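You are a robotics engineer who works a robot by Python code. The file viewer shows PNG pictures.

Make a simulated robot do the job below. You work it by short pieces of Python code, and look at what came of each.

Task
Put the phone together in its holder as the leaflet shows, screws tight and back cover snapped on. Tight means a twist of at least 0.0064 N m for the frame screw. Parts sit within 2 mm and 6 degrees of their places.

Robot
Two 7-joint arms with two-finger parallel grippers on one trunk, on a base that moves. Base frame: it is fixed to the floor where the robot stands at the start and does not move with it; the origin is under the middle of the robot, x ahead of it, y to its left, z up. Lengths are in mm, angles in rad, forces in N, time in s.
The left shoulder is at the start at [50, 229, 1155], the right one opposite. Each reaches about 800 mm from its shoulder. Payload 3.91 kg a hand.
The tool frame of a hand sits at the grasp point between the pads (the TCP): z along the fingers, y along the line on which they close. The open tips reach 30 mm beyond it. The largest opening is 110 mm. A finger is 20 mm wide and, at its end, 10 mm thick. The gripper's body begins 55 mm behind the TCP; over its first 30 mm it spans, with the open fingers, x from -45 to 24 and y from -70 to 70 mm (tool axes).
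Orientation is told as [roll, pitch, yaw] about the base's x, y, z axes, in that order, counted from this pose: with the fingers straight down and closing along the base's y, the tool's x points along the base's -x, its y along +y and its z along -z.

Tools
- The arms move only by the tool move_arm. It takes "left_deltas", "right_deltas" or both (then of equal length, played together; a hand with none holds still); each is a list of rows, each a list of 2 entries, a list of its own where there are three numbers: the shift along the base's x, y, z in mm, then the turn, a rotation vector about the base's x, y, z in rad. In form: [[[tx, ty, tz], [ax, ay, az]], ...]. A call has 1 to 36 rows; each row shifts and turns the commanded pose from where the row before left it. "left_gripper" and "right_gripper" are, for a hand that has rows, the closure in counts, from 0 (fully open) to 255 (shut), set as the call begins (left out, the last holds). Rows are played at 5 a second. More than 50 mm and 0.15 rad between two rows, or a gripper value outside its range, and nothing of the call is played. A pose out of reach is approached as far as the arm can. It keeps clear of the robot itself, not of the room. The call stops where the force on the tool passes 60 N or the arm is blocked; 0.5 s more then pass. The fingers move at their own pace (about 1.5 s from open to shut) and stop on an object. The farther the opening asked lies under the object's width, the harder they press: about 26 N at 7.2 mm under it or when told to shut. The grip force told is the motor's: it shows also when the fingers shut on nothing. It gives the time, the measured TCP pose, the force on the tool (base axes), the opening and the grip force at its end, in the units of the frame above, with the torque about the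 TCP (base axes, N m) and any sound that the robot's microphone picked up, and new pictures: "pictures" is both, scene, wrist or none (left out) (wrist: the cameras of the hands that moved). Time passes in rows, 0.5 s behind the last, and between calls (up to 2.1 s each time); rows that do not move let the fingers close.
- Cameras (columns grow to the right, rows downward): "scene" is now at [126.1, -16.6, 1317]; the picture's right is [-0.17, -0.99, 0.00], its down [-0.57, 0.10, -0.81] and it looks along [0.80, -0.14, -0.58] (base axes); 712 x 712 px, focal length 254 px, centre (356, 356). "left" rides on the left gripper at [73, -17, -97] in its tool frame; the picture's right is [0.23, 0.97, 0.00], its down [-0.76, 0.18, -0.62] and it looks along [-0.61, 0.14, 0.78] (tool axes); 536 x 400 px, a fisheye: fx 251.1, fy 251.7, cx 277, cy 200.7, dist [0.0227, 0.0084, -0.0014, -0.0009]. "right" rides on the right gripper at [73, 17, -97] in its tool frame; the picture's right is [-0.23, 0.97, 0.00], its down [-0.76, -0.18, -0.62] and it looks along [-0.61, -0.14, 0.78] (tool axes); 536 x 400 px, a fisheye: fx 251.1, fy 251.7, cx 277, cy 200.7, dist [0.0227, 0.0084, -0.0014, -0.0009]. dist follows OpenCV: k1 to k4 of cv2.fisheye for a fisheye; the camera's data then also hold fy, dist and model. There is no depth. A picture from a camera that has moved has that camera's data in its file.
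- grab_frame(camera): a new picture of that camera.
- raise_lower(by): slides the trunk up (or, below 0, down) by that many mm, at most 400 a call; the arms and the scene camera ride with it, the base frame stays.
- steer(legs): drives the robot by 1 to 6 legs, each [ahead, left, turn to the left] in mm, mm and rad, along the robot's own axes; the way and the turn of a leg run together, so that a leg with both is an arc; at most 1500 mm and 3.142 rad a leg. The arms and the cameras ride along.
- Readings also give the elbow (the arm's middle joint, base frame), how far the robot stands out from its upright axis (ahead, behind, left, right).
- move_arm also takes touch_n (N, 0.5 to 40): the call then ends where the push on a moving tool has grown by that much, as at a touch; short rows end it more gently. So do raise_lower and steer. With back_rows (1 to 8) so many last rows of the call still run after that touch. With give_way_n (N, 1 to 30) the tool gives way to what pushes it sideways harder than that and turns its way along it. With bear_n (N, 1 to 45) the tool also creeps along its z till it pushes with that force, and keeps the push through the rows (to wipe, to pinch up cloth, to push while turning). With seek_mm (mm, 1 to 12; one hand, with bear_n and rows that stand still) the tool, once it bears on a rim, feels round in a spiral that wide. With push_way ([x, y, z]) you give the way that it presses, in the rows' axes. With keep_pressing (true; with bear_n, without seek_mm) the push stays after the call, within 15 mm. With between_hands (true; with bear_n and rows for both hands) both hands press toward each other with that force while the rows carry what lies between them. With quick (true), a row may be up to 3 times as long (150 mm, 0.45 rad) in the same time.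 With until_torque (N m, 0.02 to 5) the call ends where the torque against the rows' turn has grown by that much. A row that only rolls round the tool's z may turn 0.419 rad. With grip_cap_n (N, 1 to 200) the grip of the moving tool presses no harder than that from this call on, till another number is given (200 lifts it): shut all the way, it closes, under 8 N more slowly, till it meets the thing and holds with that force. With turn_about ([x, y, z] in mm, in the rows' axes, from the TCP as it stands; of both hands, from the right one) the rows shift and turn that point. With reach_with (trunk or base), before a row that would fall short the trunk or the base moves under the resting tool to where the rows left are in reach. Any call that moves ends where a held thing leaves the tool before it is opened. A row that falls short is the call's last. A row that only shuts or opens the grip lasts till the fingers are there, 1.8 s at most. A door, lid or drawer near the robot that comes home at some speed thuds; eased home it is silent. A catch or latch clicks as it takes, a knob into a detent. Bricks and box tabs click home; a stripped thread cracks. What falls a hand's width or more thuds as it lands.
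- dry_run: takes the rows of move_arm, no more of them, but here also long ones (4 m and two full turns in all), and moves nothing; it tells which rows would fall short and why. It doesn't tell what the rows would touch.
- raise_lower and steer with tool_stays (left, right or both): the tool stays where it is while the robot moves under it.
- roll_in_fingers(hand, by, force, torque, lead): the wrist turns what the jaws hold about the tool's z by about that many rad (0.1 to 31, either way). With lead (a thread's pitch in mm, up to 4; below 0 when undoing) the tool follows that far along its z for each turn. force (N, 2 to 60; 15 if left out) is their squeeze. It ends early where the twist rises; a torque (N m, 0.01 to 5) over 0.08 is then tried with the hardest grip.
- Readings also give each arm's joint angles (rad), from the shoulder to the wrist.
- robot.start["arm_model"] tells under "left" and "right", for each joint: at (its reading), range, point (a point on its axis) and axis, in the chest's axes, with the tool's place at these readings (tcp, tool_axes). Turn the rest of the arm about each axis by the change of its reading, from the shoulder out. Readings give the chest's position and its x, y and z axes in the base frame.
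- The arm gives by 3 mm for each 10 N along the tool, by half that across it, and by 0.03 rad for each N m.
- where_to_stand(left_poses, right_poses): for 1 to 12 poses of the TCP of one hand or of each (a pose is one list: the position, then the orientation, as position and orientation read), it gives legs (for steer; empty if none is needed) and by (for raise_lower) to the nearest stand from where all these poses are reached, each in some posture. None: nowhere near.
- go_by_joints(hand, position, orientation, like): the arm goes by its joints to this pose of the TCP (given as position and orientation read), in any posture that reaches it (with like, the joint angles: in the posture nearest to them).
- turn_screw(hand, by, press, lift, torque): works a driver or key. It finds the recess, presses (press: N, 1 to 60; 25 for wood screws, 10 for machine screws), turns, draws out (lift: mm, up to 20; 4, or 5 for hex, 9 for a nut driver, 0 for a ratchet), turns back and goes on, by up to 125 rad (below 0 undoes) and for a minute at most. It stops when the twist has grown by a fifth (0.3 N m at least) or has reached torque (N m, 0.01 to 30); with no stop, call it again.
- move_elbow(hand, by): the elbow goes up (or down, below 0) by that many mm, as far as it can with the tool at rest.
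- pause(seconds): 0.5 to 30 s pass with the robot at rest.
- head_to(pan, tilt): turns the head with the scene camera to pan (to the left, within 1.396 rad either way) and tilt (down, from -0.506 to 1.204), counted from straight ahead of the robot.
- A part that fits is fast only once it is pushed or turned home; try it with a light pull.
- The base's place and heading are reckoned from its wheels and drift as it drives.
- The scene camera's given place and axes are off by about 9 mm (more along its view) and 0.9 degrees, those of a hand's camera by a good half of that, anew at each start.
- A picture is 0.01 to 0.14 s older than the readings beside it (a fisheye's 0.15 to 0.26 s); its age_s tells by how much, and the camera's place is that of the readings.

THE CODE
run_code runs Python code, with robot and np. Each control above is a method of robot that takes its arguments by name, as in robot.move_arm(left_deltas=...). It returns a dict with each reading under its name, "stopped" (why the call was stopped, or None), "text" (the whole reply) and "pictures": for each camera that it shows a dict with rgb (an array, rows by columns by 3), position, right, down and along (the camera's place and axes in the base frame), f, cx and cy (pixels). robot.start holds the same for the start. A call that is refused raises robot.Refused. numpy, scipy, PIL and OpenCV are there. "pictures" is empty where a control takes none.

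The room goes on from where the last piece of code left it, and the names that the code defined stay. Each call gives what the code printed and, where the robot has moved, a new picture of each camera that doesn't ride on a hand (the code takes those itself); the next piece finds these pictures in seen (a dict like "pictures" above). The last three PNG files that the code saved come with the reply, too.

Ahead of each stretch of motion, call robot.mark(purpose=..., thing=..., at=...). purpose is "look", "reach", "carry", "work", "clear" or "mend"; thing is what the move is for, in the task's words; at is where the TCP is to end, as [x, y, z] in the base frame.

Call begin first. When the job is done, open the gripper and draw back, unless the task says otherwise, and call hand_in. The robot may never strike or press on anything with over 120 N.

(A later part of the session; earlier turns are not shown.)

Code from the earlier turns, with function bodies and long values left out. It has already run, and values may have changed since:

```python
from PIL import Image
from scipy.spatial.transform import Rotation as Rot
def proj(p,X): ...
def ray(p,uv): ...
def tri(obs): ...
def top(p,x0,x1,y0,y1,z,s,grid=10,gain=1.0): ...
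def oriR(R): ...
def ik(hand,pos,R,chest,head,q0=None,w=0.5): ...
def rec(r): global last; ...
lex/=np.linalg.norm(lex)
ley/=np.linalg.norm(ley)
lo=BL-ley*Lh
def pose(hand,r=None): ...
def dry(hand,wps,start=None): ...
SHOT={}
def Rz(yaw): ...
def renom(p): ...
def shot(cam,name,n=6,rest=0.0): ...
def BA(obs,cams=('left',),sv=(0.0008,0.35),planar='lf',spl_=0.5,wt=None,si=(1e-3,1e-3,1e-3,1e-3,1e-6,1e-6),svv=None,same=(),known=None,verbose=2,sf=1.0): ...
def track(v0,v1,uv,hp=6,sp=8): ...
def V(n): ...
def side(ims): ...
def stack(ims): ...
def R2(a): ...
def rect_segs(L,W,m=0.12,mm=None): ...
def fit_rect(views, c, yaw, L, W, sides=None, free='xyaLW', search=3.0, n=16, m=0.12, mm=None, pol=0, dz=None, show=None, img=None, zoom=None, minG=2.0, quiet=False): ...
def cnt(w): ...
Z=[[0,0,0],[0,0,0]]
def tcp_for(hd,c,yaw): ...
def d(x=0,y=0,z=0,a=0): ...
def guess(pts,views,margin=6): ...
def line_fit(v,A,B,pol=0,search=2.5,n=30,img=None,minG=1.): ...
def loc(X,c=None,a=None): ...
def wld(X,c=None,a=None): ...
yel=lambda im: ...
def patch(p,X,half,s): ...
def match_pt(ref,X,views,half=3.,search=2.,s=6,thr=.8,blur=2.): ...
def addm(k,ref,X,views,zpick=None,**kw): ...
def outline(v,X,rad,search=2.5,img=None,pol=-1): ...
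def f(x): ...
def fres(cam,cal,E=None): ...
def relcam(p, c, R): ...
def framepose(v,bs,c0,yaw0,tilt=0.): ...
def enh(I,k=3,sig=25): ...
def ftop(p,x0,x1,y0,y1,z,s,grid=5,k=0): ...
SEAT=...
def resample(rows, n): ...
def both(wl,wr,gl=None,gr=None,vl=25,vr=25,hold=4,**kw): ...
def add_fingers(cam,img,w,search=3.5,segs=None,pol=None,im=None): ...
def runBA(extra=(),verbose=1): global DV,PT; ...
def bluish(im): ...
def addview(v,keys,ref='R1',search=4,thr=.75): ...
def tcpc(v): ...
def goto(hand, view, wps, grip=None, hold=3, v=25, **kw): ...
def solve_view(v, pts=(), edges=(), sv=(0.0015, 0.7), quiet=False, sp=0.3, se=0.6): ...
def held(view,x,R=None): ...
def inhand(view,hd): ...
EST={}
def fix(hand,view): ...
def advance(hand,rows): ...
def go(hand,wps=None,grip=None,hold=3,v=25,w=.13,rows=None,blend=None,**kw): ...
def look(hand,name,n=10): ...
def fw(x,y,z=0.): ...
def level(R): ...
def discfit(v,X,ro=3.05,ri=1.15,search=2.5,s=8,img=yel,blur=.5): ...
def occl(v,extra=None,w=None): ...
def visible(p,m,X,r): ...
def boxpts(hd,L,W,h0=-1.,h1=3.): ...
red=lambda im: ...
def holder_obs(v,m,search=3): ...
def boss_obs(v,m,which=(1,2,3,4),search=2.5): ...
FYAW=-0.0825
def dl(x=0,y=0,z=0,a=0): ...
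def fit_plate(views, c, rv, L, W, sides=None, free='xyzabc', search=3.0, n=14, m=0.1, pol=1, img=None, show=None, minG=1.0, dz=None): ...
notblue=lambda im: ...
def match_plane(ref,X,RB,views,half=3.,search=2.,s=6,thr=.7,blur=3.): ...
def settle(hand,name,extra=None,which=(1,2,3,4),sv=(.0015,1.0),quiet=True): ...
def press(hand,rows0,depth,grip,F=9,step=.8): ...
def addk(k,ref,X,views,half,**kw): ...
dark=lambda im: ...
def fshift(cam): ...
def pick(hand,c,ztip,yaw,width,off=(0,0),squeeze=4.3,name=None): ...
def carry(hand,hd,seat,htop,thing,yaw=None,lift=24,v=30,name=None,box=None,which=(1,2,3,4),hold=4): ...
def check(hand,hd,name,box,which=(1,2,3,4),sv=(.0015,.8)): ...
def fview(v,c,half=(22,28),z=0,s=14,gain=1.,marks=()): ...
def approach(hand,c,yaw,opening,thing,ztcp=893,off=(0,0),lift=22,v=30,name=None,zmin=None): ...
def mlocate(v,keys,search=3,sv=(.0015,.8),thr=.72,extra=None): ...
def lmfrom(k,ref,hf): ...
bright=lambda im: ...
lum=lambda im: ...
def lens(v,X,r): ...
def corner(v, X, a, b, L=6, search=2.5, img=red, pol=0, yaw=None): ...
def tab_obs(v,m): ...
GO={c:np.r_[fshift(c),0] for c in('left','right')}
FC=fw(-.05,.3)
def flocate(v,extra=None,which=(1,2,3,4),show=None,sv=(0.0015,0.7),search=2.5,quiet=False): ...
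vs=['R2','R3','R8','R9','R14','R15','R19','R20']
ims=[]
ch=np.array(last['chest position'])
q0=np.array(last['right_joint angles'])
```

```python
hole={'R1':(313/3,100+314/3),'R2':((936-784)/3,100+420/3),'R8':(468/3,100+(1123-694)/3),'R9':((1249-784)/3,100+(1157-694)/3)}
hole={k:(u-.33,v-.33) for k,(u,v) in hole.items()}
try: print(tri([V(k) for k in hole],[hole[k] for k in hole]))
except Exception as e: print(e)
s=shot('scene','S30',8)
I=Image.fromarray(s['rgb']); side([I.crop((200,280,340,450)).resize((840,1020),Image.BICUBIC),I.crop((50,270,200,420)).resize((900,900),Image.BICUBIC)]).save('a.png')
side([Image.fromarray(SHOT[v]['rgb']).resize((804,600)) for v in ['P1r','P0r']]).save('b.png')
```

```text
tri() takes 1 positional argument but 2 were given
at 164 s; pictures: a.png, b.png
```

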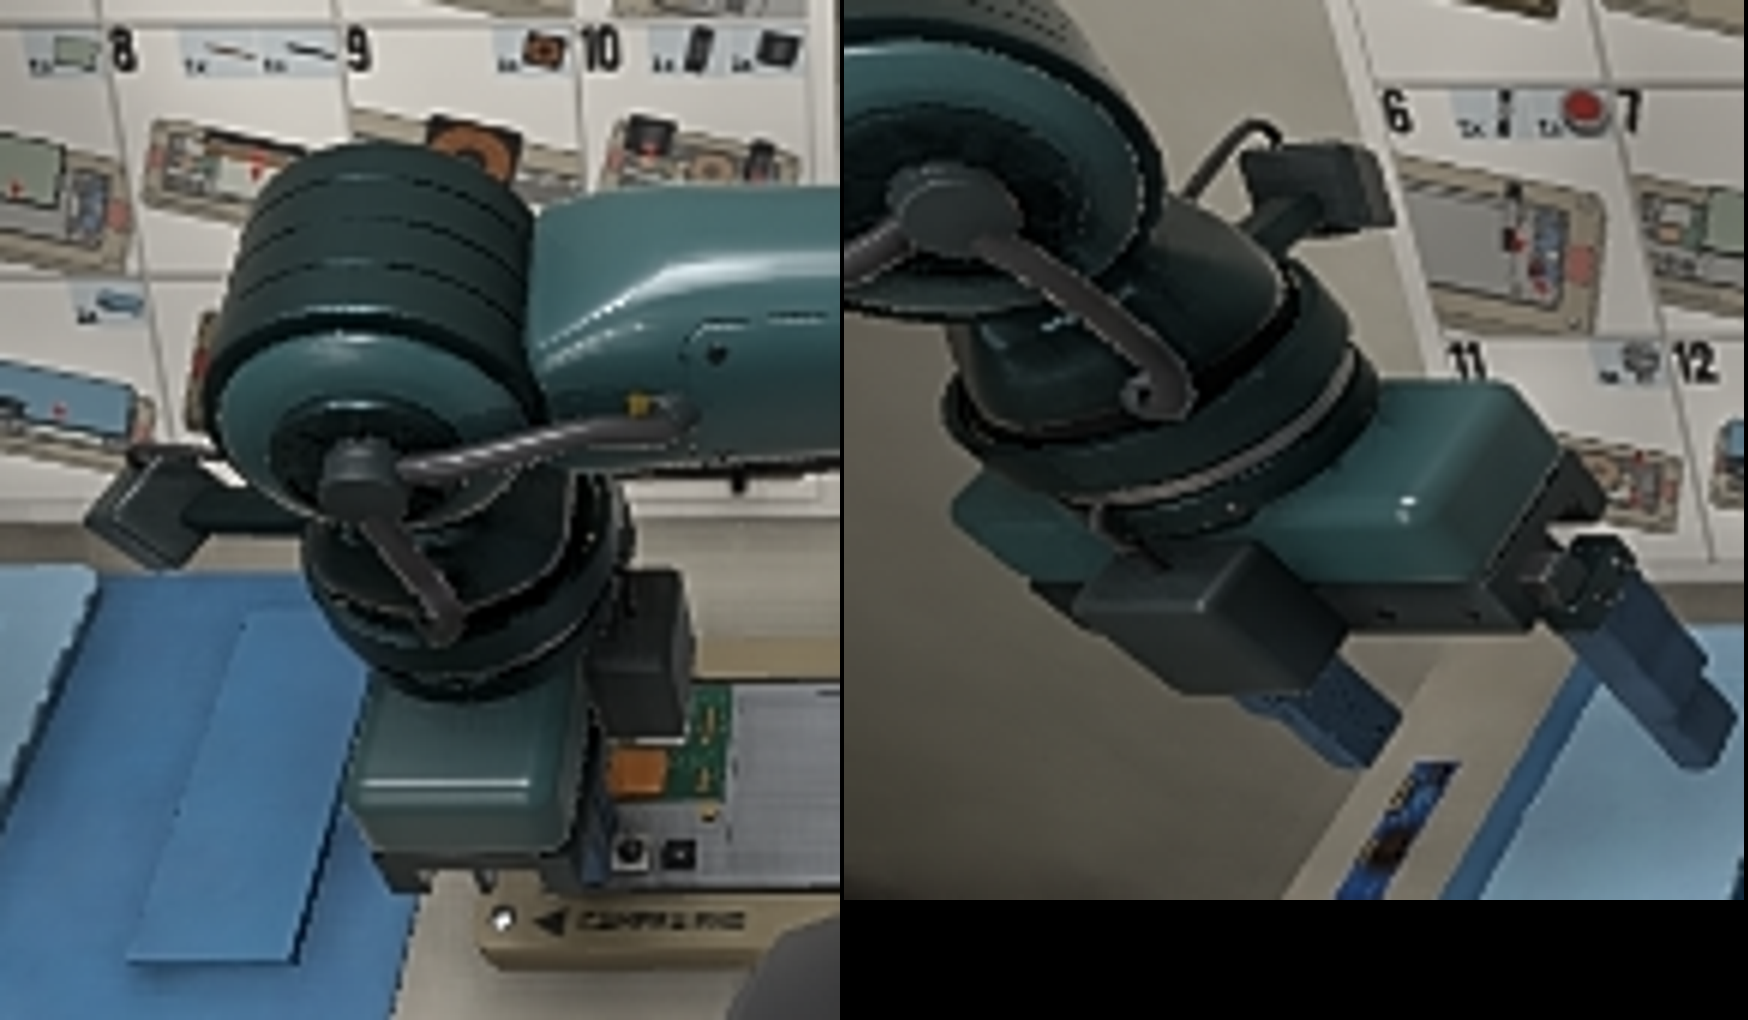

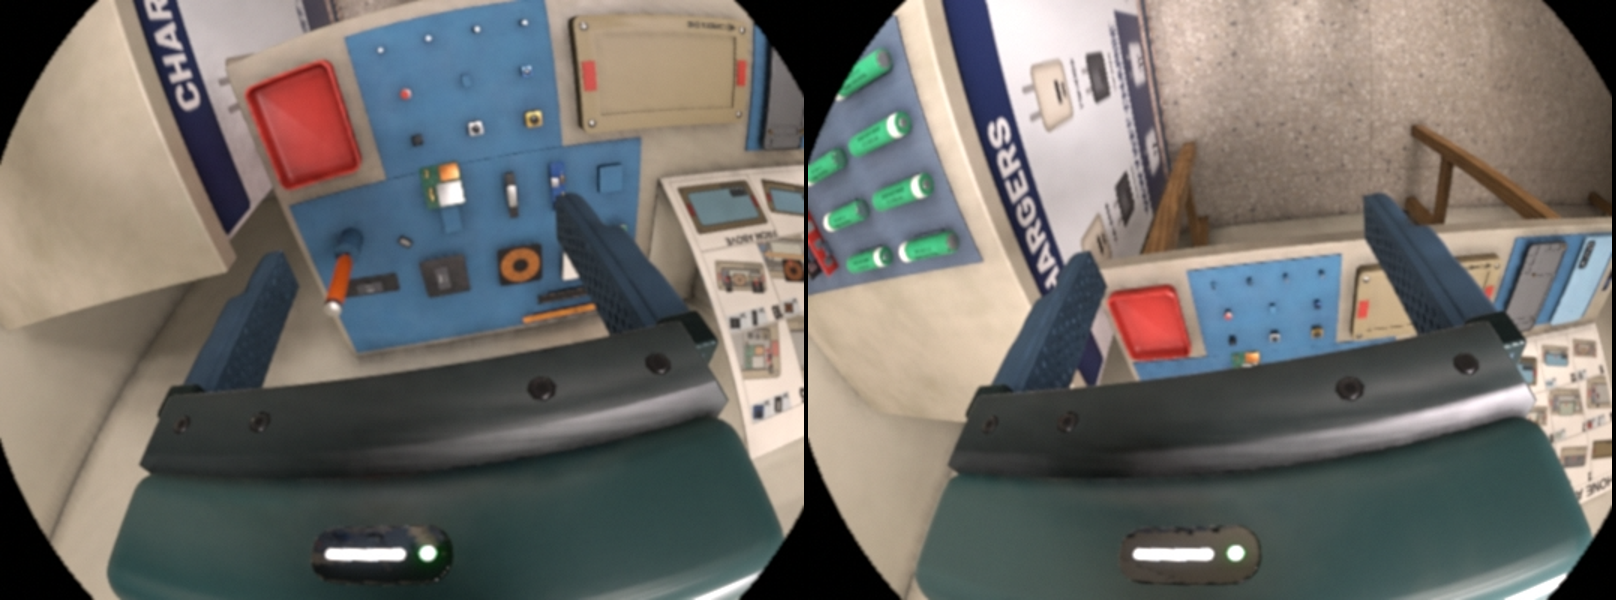

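```python
print(tri([(V(k),hole[k]) for k in hole]))
print(tri([(V('R1'),(163/3-.33,100+540/3-.33)),(V('P1r'),(333/1.5,307/1.5))]))
H=tri([(V(k),hole[k]) for k in hole])[0]
for z in (955,960,965,970): print(z,proj(V('R1'),np.r_[H[:2],z]),proj(V('P1r'),np.r_[H[:2],z]))
# box corners on right hand from the scene picture, on planes of tool x=-45
t,R=EST['right']; sv_=V('S30')
def tool_on(uv,ax,val,t=t,R=R):
    d_=ray(sv_,uv); o=R.T@(sv_['position']-t); dd=R.T@d_; k=(val-o[ax])/dd[ax]; return o+k*dd
for nm,(u,v) in {'top far':(683,572),'top near':(680,650),'bot near':(685,735),'bot near in':(612,735)}.items():
    print(nm,tool_on((200+u/6-.4,280+v/6-.4),0,-45 if 'in' not in nm else -24))
tl,Rl=pose('left')
for nm,(u,v) in {'top l':(1075,605),'top r':(1210,605),'bot r':(1305,690),'bot l':(1185,692)}.items():
    print(nm,tool_on((50+(u-844)/6-.4,270+v/6-.4),0,-45,tl,Rl))
for yaw in(-2.49,): print(Rz(yaw).T@(np.r_[H[:2],965]-[734.6,-408.4,873]))
```

```text
(array([ 711.65, -462.36,  879.05]), [0.8, 0.5, 0.4, 0.7])
(array([ 709.98, -459.51,  964.23]), [0.5, 0.3])
955 [ 60.07 271.49] [221.73 201.26]
960 [ 56.91 277.  ] [221.06 203.76]
965 [ 53.74 282.64] [220.37 206.33]
970 [ 50.56 288.42] [219.68 208.95]
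top far [-45.    23.16 -83.74]
top near [-45.     4.41 -75.07]
bot near [-45.    -8.71 -54.55]
bot near in [-24.    -4.36 -47.55]
top l [ -45.     -6.15 -101.56]
top r [ -45.     23.43 -101.66]
bot r [-45.    21.87 -68.91]
bot l [-45.    -6.99 -67.97]
[-50.97  28.98 -92.  ]
at 164 s; pictures: none, as the robot has not moved
```

```python
for nm,(u,v) in {'body r bottom':(1478,583),'rail r bottom':(1525,632),'rail l':(1030,585),'body l':(985,570),'body top l':(955,505),'body top r':(1430,520)}.items():
    print(nm,tool_on((50+(u-844)/6-.4,270+v/6-.4),0,-24,tl,Rl))
print(lo,lex,ley)
for vv in (0,100,200,280): print(lo+400*lex+vv*ley)
tilt=0.06
Re=Rz(-2.487)@Rot.from_rotvec([0,-tilt,0]).as_matrix(); print(Re.T@(np.r_[711,-461.5,965]-([734.6,-408.4,844]-Re@[0,0,30])), Re@[10,0,0])
Rp=Rz(FYAW-np.pi)@Rot.from_rotvec([0,-tilt,0]).as_matrix()
dry('right',[(np.array([596,-24.6,915.]),EST['right'][1]),(np.array([745,-380,915.]),Re),(np.array([736,-407,873.]),Re),(np.array([745,-380,915.]),Re),(fw(17,74.7,33),Rp),(np.array([595,-243,915.]),Rz(-3.23)),(np.array([712,-287,880.]),Rz(-3.23))])
```

```text
body r bottom [-24.    60.04 -82.99]
rail r bottom [-24.    60.02 -63.51]
rail l [-24.   -46.96 -81.84]
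body l [-24.   -52.88 -87.5 ]
body top l [ -24.    -40.11 -110.68]
body top r [ -24.     62.86 -105.9 ]
[ 910.47  291.94 1111.92] [-0.11 -0.99  0.  ] [-0.44  0.05 -0.89]
[ 865.99 -105.58 1111.92]
[ 821.52 -100.61 1022.49]
[777.04 -95.63 933.07]
[741.45 -91.65 861.53]
[-58.21  27.76 -87.72] [ 7.92  6.08 -0.6 ]
every row is in reach
at 164 s; pictures: scene
```

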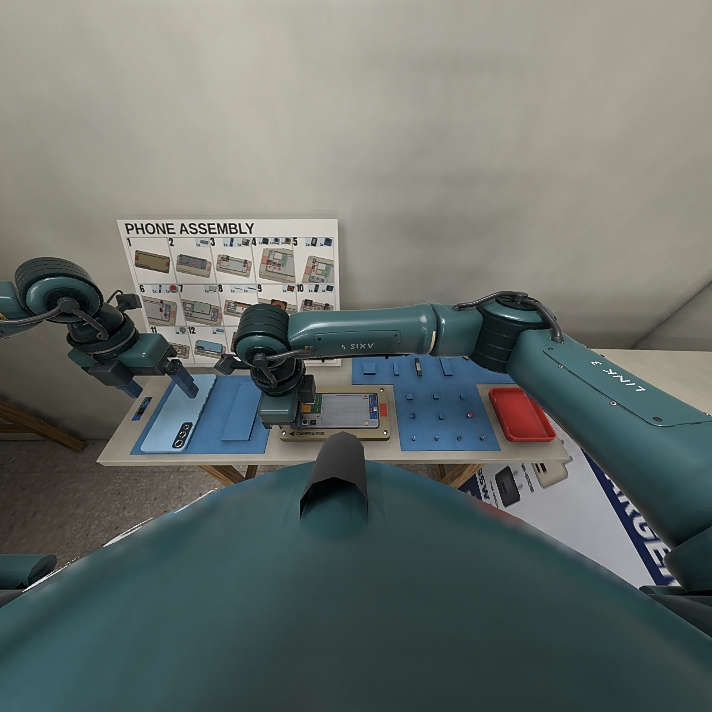

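```python
def Rt_(yaw,tilt=0.): return Rz(yaw)@Rot.from_rotvec([0,-tilt,0]).as_matrix()
def tip2tcp(hand,T,R,off=(0,0)): return np.array(T,float)-R@(np.array([off[0],off[1],30.])+GO[hand])
def approach2(hand,T,R,opening,thing,off=(0,0),lift=22,v=30,name=None,zmin=None,dz=8):
    p=tip2tcp(hand,T,R,off)
    robot.mark(purpose='reach',thing=thing,at=[float(p[0]),float(p[1]),float(p[2]-dz)])
    p0=EST[hand][0]; dirn=p-p0; dirn[2]=0; L_=np.linalg.norm(dirn); dirn/=L_; zt=max(p0[2]+lift,zmin or 0)
    a=np.r_[(p0+dirn*min(22,L_/4))[:2],zt]; b=np.r_[(p-dirn*min(25,L_/4))[:2],max(p[2]+16,zt-6)]
    go(hand,[(p0+[0,0,8],None,8),(a,None,15),(b,R,v),(p-dirn*3+[0,0,6],R,13),(p,R,6)],grip=cnt(opening),hold=4)
    return look(hand,name)
Re=Rt_(-2.487,0.04)
approach2('right',[734.6,-408.4,852],Re,19,'earpiece',name='R30')
Image.fromarray(SHOT['R30']['rgb']).resize((1340,1000),Image.BICUBIC).save('a.png')
```

```text
t=169.1 right pos [734.2, -408.4, 882.7] ori [0.001, -0.043, -2.48] F [0.2, -0.8, 0.4] w 19.6 g 0.1 stopped: None
    ["right joints allow a turn about the tool's z of: [2.967, -2.967]"]
    est [ 734.68 -408.08  882.21] [    0.3   -40.9 -2484.9] M [0.02, -0.01, 0.01]
at 169 s; pictures: scene, a.png
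```

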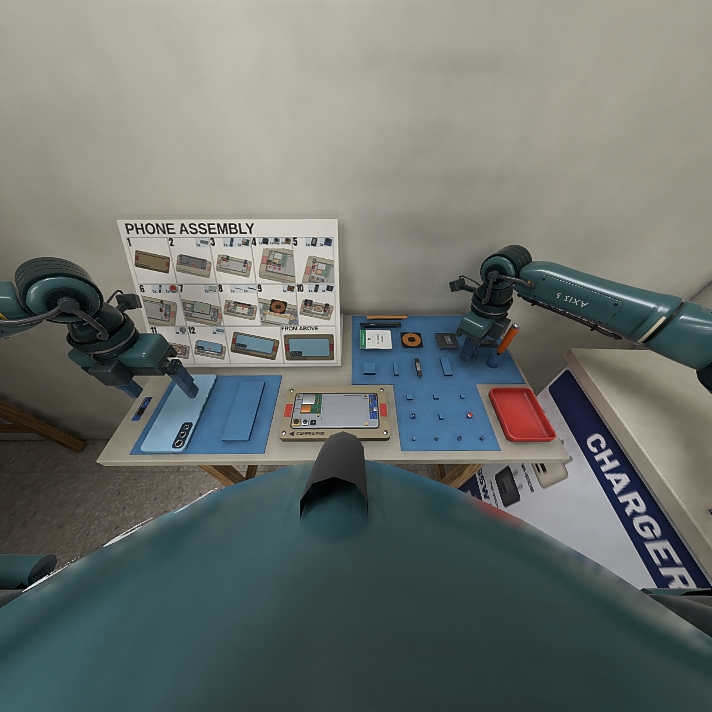

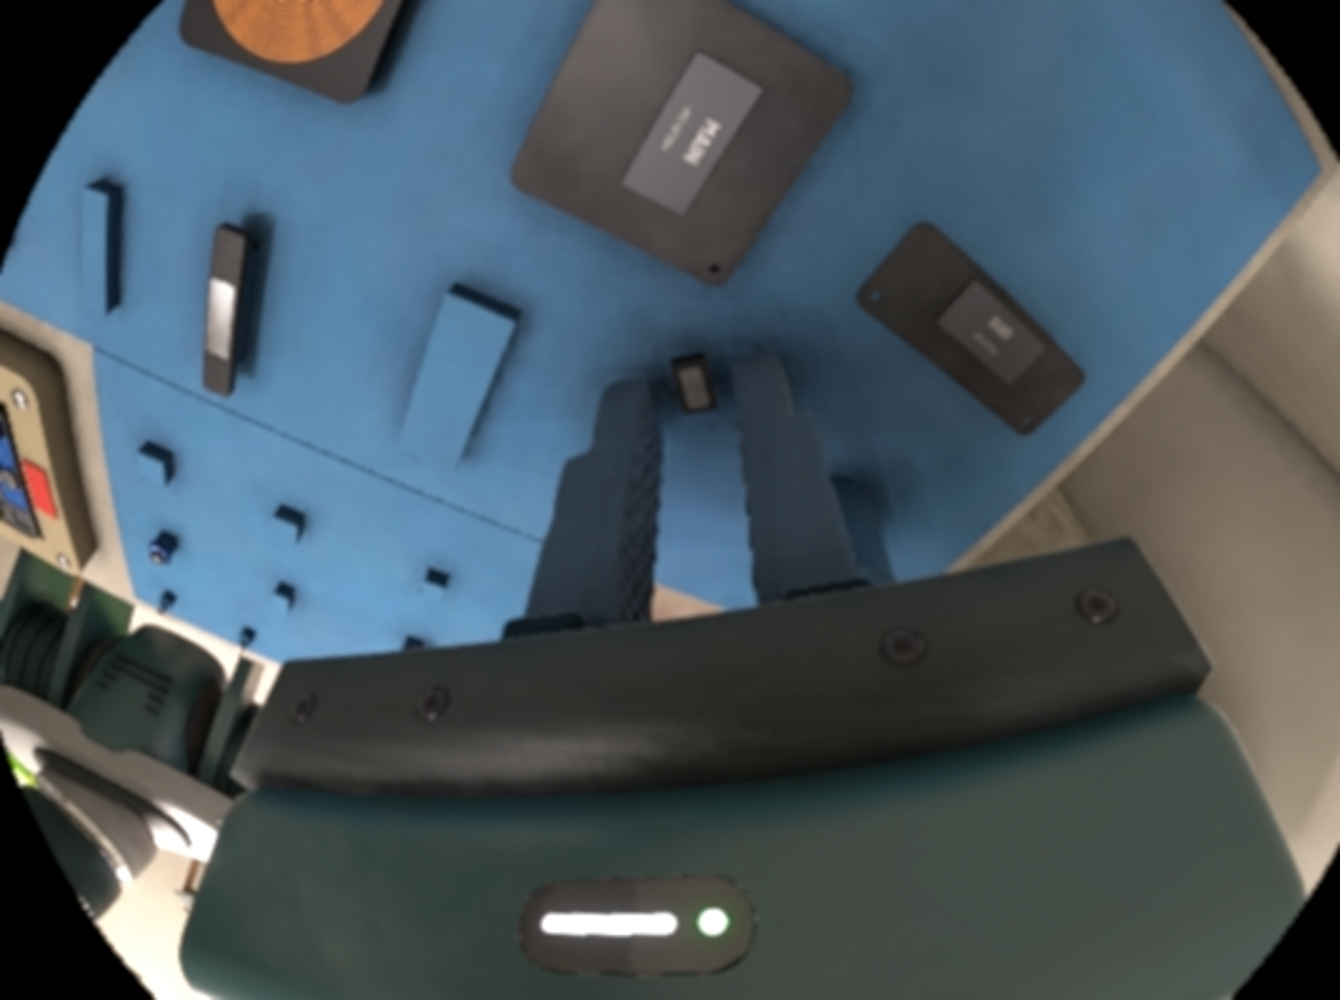

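```python
o=mlocate('R30',['lab','spk','n2','n3','H2','st3','st4','st5','coil'])
r0=lambda a:a[...,0].astype(float)
x=fit_rect(['R2','R3','R14','R15','R30'],[734.6,-408.4,846.5],0.654,11,5.6,free='xyzaLW',search=2,n=8,m=.2,pol=1,img=r0)
x1=fit_rect(['R30'],x[:3],x[3],11,5.6,free='xyaLW',search=2,n=8,m=.2,pol=1,img=r0,show='b.png',zoom=20)
x2=fit_rect(['R30'],x1[:3]-[0,0,.3],x1[3],15,9,free='xyaLW',sides=['-x','+y','-y','+x'],search=1.5,n=8,m=.2,pol=-1,img=lambda a:a[...,2].astype(float),show='c.png',zoom=20)
top(V('R30'),720,750,-423,-393,846.5,24,grid=5,gain=1.4).save('a.png')
```

```text
['lab', 'n2', 'st4']
R30 dv [ 0.   -0.46 -0.  ] [-0.08  0.06 -0.45] pt res [0.1  0.19 0.28] edge rms 0.00 tcp [ 734.85 -407.85  882.59]
rect c [ 734.14 -407.78  847.21] yaw 0.6640 L 11.07 W 5.58 med res 0.18 [('R2', '+x', 8), ('R2', '+y', 8), ('R2', '-x', 8), ('R2', '-y', 8), ('R3', '+x', 8), ('R3', '+y', 8), ('R3', '-x', 8), ('R3', '-y', 8), ('R14', '+x', 8), ('R14', '+y', 8), ('R14', '-x', 8), ('R14', '-y', 8), ('R15', '+x', 8), ('R15', '+y', 8), ('R15', '-x', 8), ('R15', '-y', 8), ('R30', '+x', 8), ('R30', '+y', 8), ('R30', '-x', 8), ('R30', '-y', 8)]
rect c [ 733.74 -408.12  847.21] yaw 0.6699 L 11.34 W 5.44 med res 0.04 [('R30', '+x', 8), ('R30', '+y', 8), ('R30', '-x', 8), ('R30', '-y', 8)]
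rect c [ 736.29 -406.24  846.91] yaw 0.6275 L 21.63 W 8.83 med res 0.12 [('R30', '-x', 8), ('R30', '+y', 8), ('R30', '-y', 8), ('R30', '+x', 8)]
at 169 s; pictures: b.png, c.png, a.png
```

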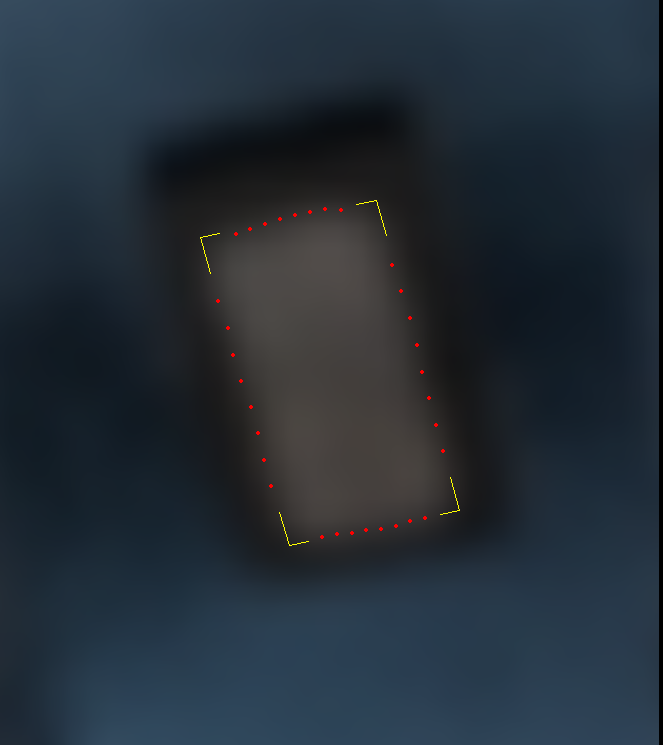

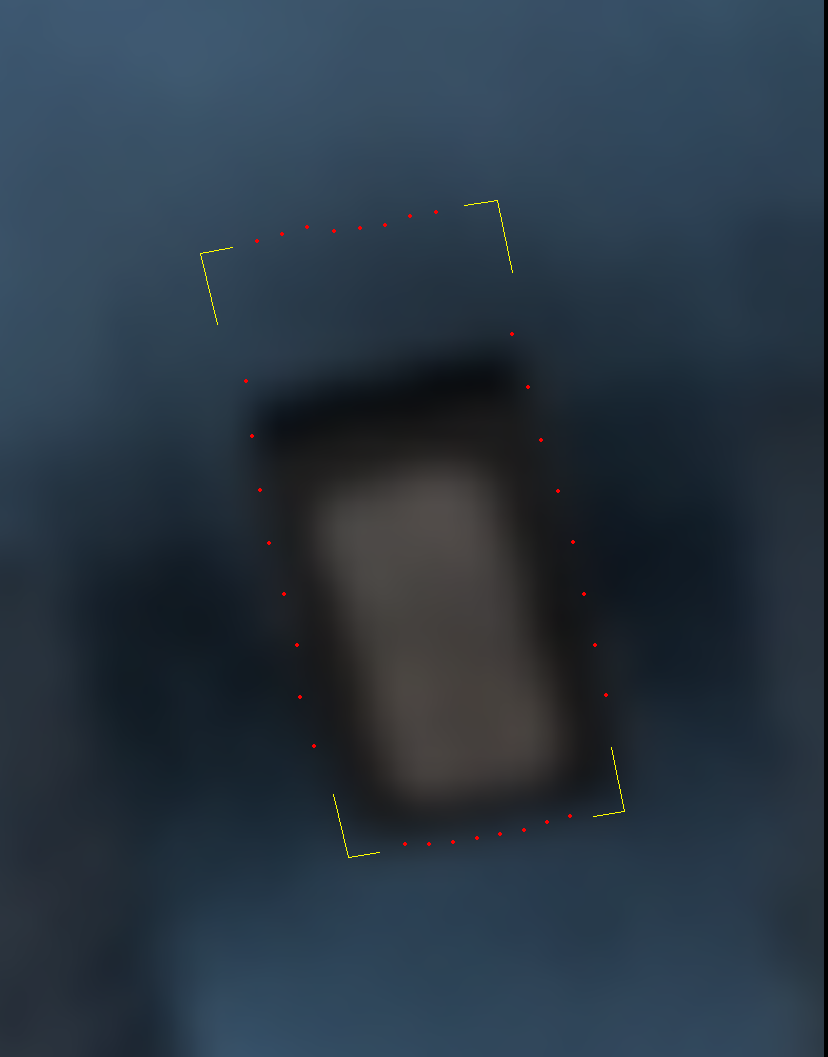

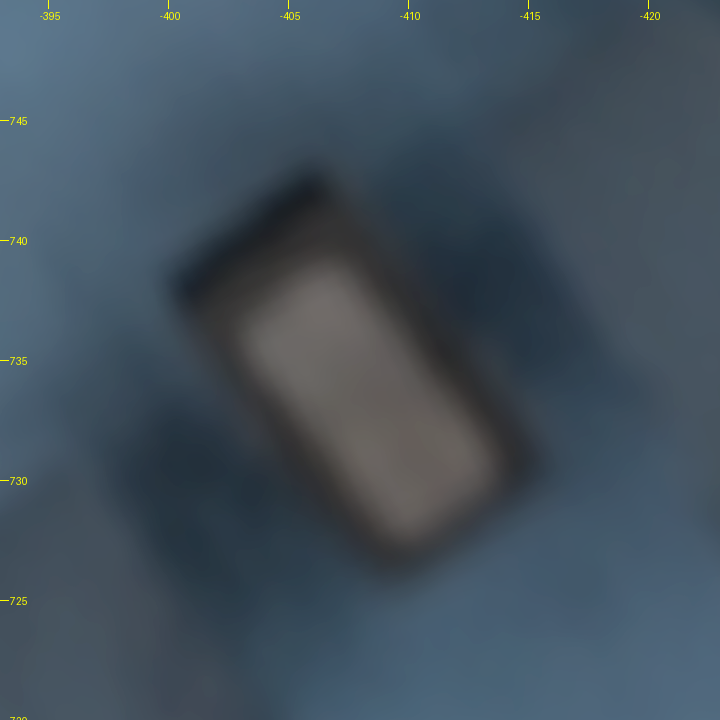

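```python
def pick2(hand,T,R,width,off=(0,0),squeeze=4.3,name=None,tn=3):
    tg=tip2tcp(hand,T,R,off); print('pick tcp',tg)
    p0=EST[hand][0]; wp=[]
    if p0[2]-tg[2]>7: wp.append((np.r_[tg[:2],max(tg[2]+4,p0[2]-6)],R,5))
    r=go(hand,wp+[(tg,R,2.2)],hold=1,touch_n=tn)
    if r['stopped']: return None
    r=go(hand,rows=[Z]*4,grip=cnt(width-squeeze),hold=0)
    if name: look(hand,name)
    return r
Re=Rt_(0.665-np.pi,0.04)
r=pick2('right',[733.9,-408.0,844.4],Re,8.6,name='R31')
if r:
    o=mlocate('R31',['lab','spk','n2','n3','H2','st3','st4','st5','coil'],thr=.65)
    x1=fit_rect(['R31'],[733.9,-408,847.2],0.665,11.2,5.5,free='xyaLW',search=2,n=8,m=.2,pol=1,img=r0,show='b.png',zoom=16)
    Image.fromarray(SHOT['R31']['rgb']).crop((200,90,360,230)).resize((960,840),Image.BICUBIC).save('a.png')
```

```text
pick tcp [ 734.18 -407.54  874.4 ]
t=170.1 right pos [734.5, -408.8, 873.7] ori [-0.001, -0.04, -2.479] F [-0.9, -0.6, 0.4] w 19.6 g 0.0 stopped: None
    ["right joints allow a turn about the tool's z of: [3.316, -2.967]"]
    est [ 734.18 -407.54  874.4 ] [    0.     -40.   -2476.59] M [-0.01, -0.03, 0.01]
t=171.3 right pos [733.2, -407.2, 873.9] ori [-0.001, -0.04, -2.479] F [-0.3, -0.1, 0.1] w 7.9 g 18.9 stopped: None
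    ["right joints allow a turn about the tool's z of: [3.316, -2.967]"]
    est [ 734.18 -407.54  874.4 ] [    0.     -40.   -2476.59] M [0.01, -0.03, -0.01]
['lab', 'spk', 'n2', 'st4']
R31 dv [ 0.24 -1.23  4.47] [-0.01  0.51  0.1 ] pt res [0.41 0.8  0.61 1.12] edge rms 0.00 tcp [ 733.73 -407.58  874.64]
rect c [ 732.84 -407.63  847.2 ] yaw 0.6593 L 11.20 W 4.91 med res 0.10 [('R31', '+x', 8), ('R31', '+y', 8), ('R31', '-x', 8), ('R31', '-y', 5)]
at 171 s; pictures: scene, b.png, a.png
```

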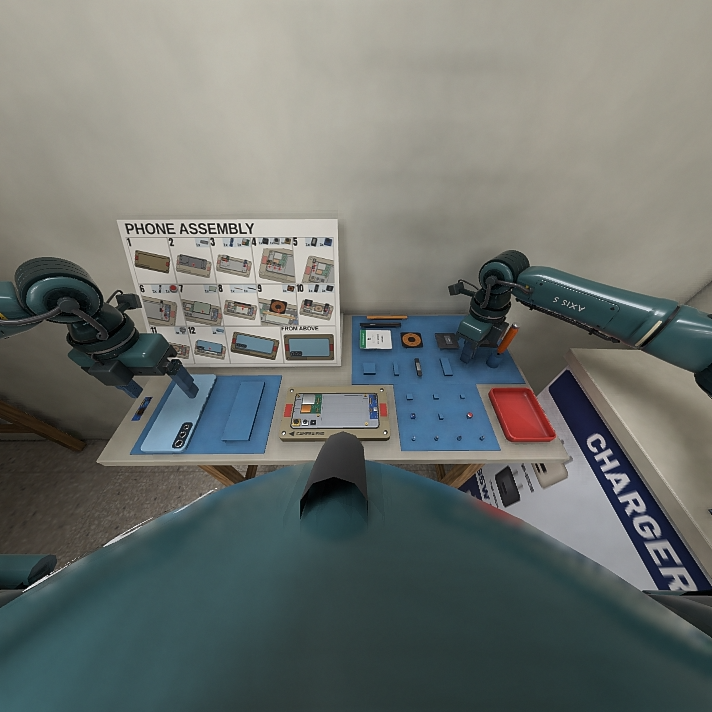

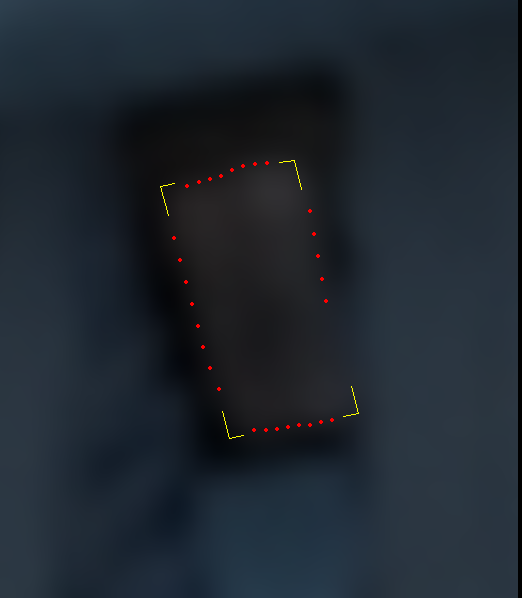

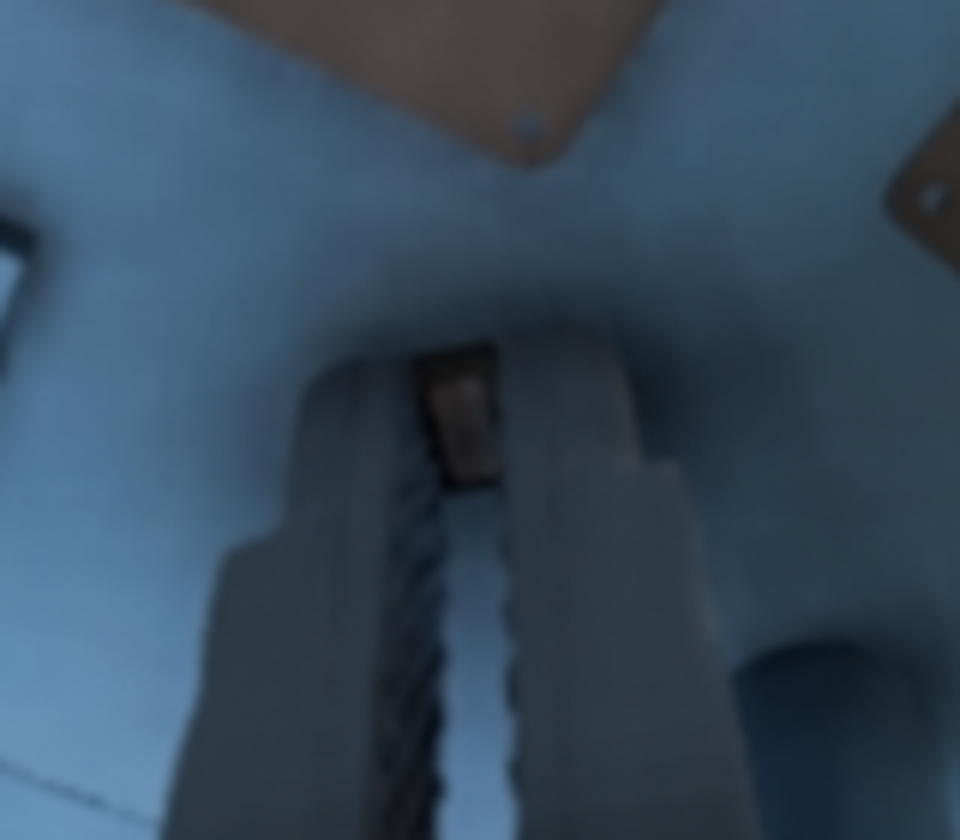

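```python
HD=list(held('R31',x1)); print(HD[0],Rot.from_matrix(HD[1]).as_euler('xyz'))
HD[0][1]=GO['right'][1]
HD[1]=Re.T@R2(0.665)
def carry2(hand,hd,seat,htop,thing,yaw=None,lift=24,v=30,name=None,box=None,which=(1,2,3,4),hold=4,via=None,clear=12):
    p,R=tcp_for(hd,fw(seat[0],seat[1],htop),FYAW if yaw is None else yaw)
    robot.mark(purpose='carry',thing=thing,at=list(map(float,p-[0,0,4])))
    p0=EST[hand][0]; dirn=p-p0; dirn[2]=0; L_=np.linalg.norm(dirn); dirn/=L_; zt=max(p0[2]+lift,p[2]+clear)
    a=np.r_[(p0+dirn*min(20,L_/4))[:2],zt]; b=np.r_[(p-dirn*min(22,L_/4))[:2],max(p[2]+12,min(zt,p[2]+16))]
    go(hand,[(p0+[0,0,8],None,4),(a,None,13)]+(via or [])+[(b,R,v),(p-dirn*3+[0,0,7],R,11),(p+[0,0,2.5],R,5),(p,R,2.5)],hold=hold)
    return check(hand,hd,name,box,which)
p_,R_=tcp_for(HD,fw(16.6,74.7,9),FYAW); print(p_,oriR(R_))
p0=EST['right'][0]
l=carry2('right',HD,SEAT['ear'],9,'earpiece',name='R32',box=(15,9,-4,1),lift=30,via=[(np.array([722,-350,912.]),None,24)])
Image.fromarray(SHOT['R32']['rgb']).resize((1340,1000),Image.BICUBIC).save('a.png')
fview('R32',(14,70),half=(28,28),z=0,s=14,gain=1.3,marks=[SEAT['ear'],SEAT['fcam']]).save('b.png')
```

```text
[ 0.37 -0.56 27.45] [-3.14  0.04  0.  ]
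[640.28 -25.26 895.19] [ 0.   -0.04  3.06]
t=176.8 right pos [640.6, -26.6, 894.1] ori [-0.005, -0.043, 3.065] F [-0.1, -0.1, -0.4] w 7.9 g 19.3 stopped: None
    ["right joints allow a turn about the tool's z of: [1.571, -4.538]"]
    est [640.37 -25.66 894.87] [  -1.5   -40.9  3060.86] M [-0.01, 0.04, 0.01]
R32 ['H1', 'H2', 'H3', 'tx2', 'F1', 'F2', 'F3', 'F4', 'Tr1', 'Tr2', 'Tr3', 'Tr4'] dv [ 1.42 -0.57  0.62] part [16.36 72.98  7.87] yaw 0.0048 tips 5.32
at 177 s; pictures: scene, a.png, b.png
```

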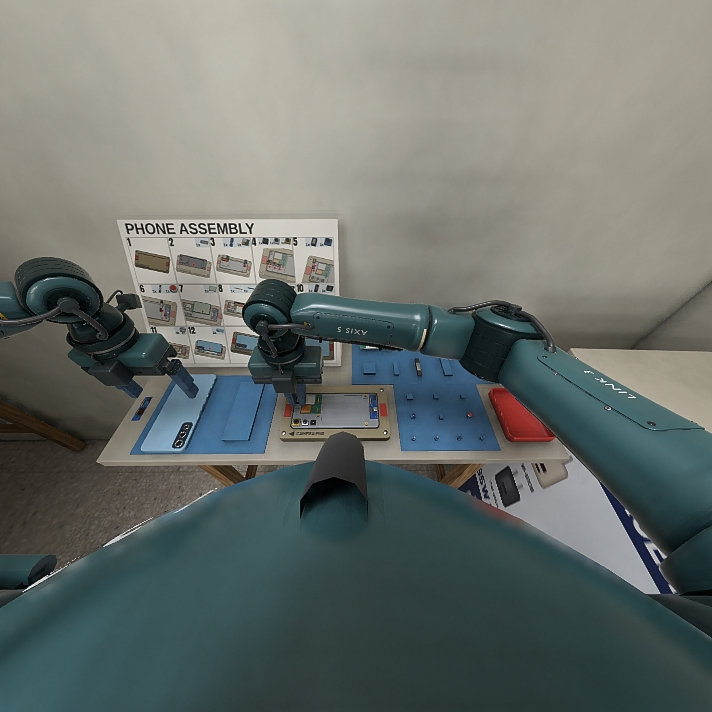

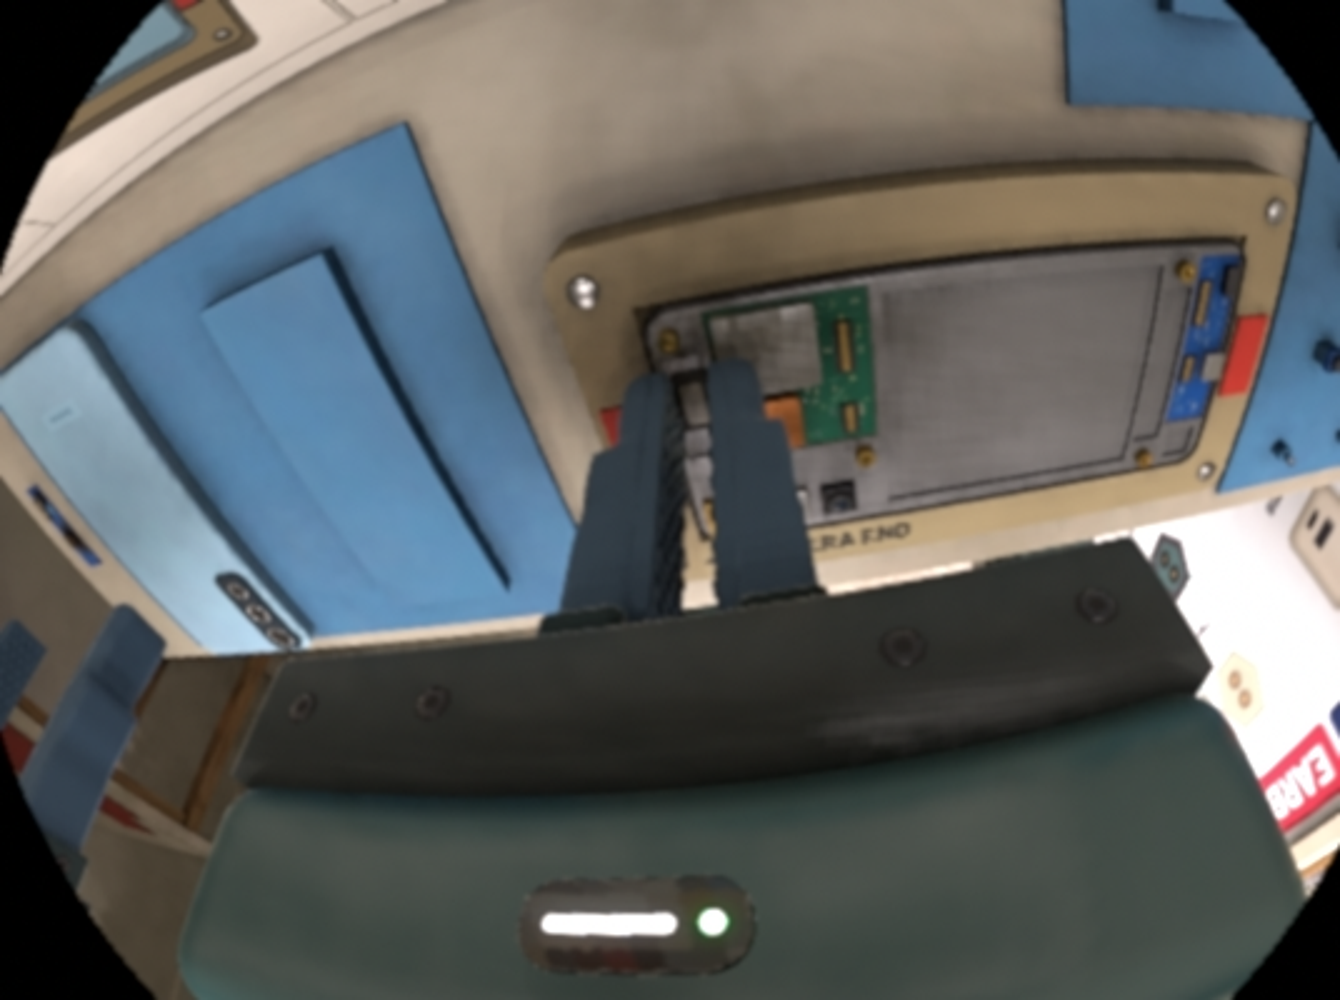

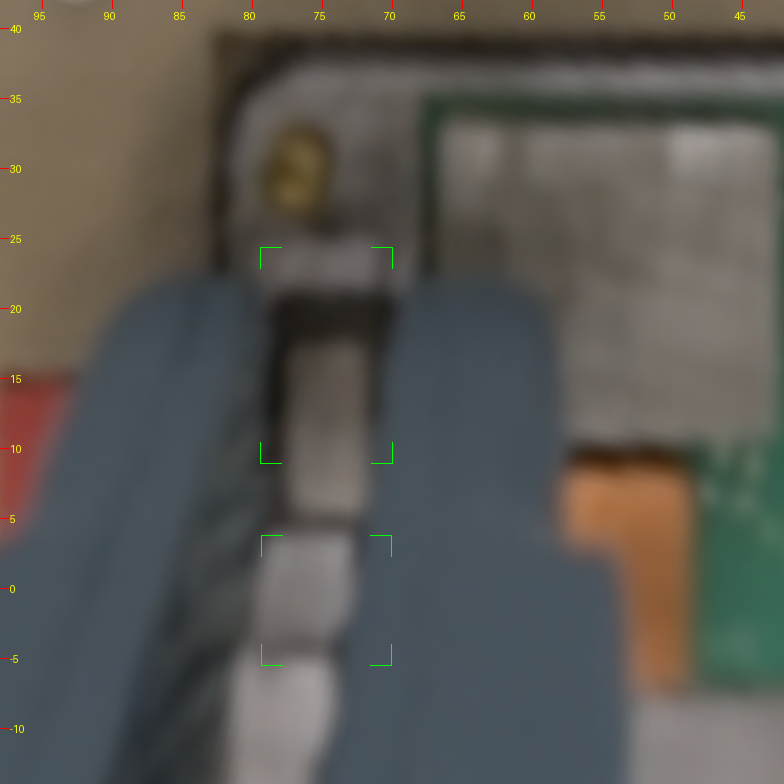

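```python
l=check('right',HD,'R32',(15,9,-4,1))
c_,a_=inhand('R32',HD)
x1=fit_rect(['R32'],c_,a_,11.2,5.5,free='xy',sides=['+x','-x','+y'],search=2,n=8,m=.2,pol=1,img=r0,show='b.png',zoom=16); print(loc(x1[:3],FC,FYAW), held('R32',x1)[0])
```

```text
R32 ['H1', 'H2', 'H3', 'tx2', 'F1', 'F2', 'F3', 'F4', 'Tr1', 'Tr2', 'Tr3', 'Tr4'] dv [ 0.12 -0.01  0.05] part [16.25 72.92  7.88] yaw 0.0056 tips 5.32
rect c [639.1  -26.66 866.63] yaw -0.0769 L 11.20 W 5.50 med res 0.09 [('R32', '+x', 8), ('R32', '-x', 8), ('R32', '+y', 8)]
[16.27 73.39  7.88] [ 0.39 -0.28 27.45]
at 177 s; pictures: b.png
```

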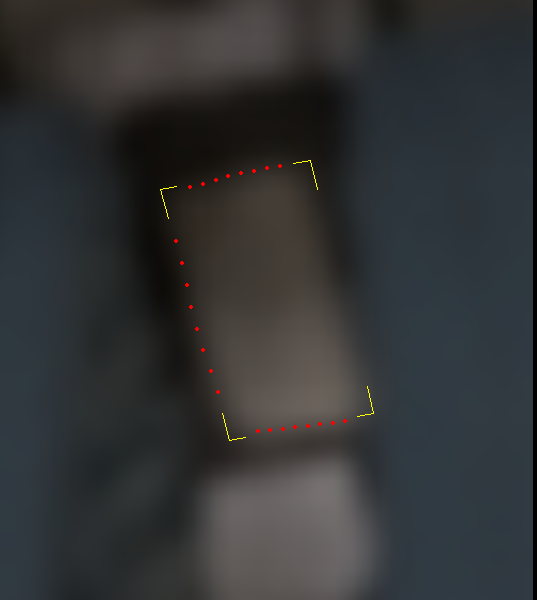

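```python
HD[0][1]=-0.05
r=go('right',rows=[dl(.2,.8,-.9,-.002),dl(.15,.75,-.9,-.002),dl(z=-.6),dl(z=-.5)],hold=3,touch_n=2.5)
l=check('right',HD,'R33',(15,9,-4,1))
fview('R33',(14,70),half=(22,22),z=0,s=18,gain=1.3,marks=[SEAT['ear'],SEAT['fcam']]).save('b.png')
```

```text
t=178.4 right pos [641.2, -24.4, 892.4] ori [-0.004, -0.043, 3.058] F [0.3, 0.5, -0.1] w 7.9 g 18.6 stopped: None
    ["right joints allow a turn about the tool's z of: [1.745, -4.538]"]
    est [640.28 -25.62 891.17] [  -4.69  -41.26 3060.85] M [-0.01, 0.04, -0.01]
R33 ['H1', 'H2', 'H3', 'tx2', 'F1', 'F2', 'F3', 'F4', 'Tr1', 'Tr2', 'Tr3', 'Tr4'] dv [-0.77  0.46 -0.6 ] part [16.78 75.53  5.76] yaw 0.0005 tips 3.20
at 178 s; pictures: scene, b.png
```

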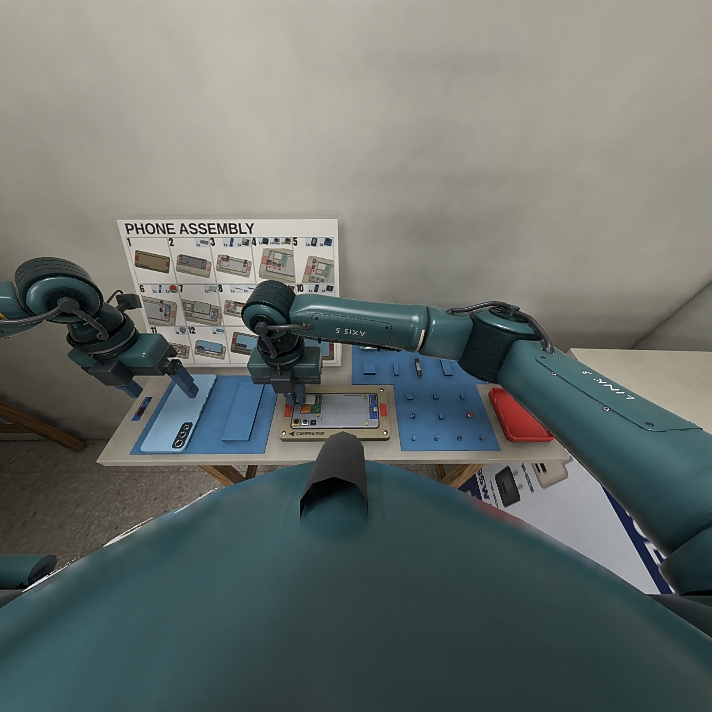

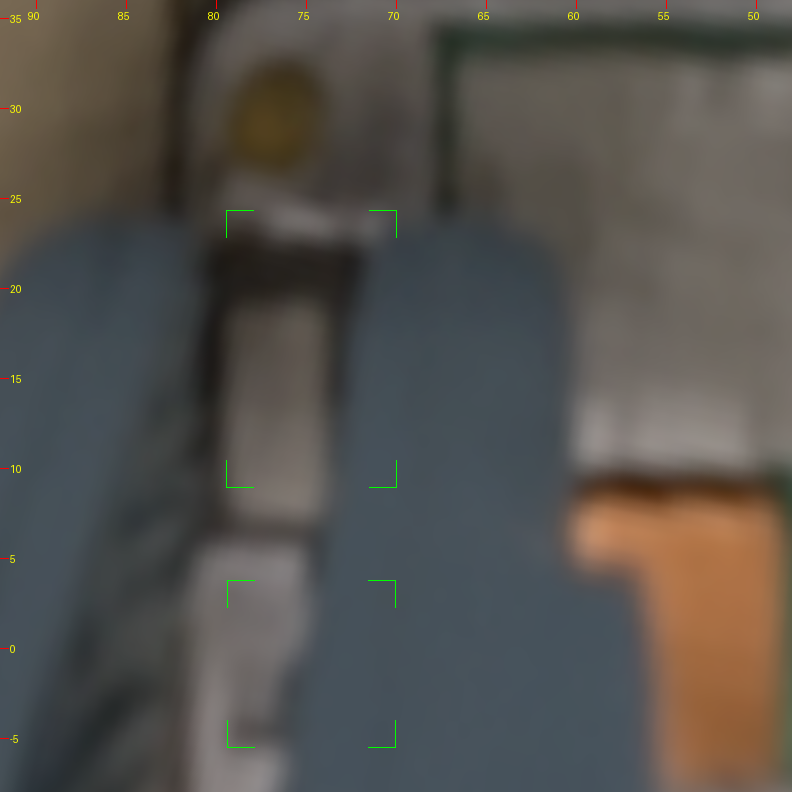

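```python
r=go('right',rows=[dl(-.1,-.35,-.5),dl(-.05,-.35,-.4),dl(z=-.3)],hold=3,touch_n=2.0)
l=check('right',HD,'R34',(15,9,-4,1))
fview('R34',(14,70),half=(22,22),z=0,s=18,gain=1.3,marks=[SEAT['ear'],SEAT['fcam']]).save('b.png')
```

```text
t=179.9 right pos [640.2, -24.3, 889.8] ori [-0.004, -0.043, 3.058] F [-0.2, 0.5, -0.5] w 7.9 g 19.0 stopped: stopped in row 5 (right hand): the force on the tool changed by as much as was asked; the commanded pose now lies on the row's line, as far along as the tool got
    ["right joints allow a turn about the tool's z of: [1.745, -4.538]", "stopped in row 5 (right hand): the force on the tool changed by as much as was asked; the commanded pose now lies on the row's line, as far along as the tool got"]
    est [640.34 -25.5  889.8 ] [  -4.69  -41.65 3059.8 ] M [-0.01, 0.02, -0.01]
R34 ['H1', 'H2', 'H3', 'tx2', 'F1', 'F2', 'F3', 'Tr1', 'Tr2', 'Tr3', 'Tr4'] dv [-0.51  0.51 -0.52] part [16.67 75.44  4.37] yaw -0.0008 tips 1.81
at 180 s; pictures: scene, b.png
```

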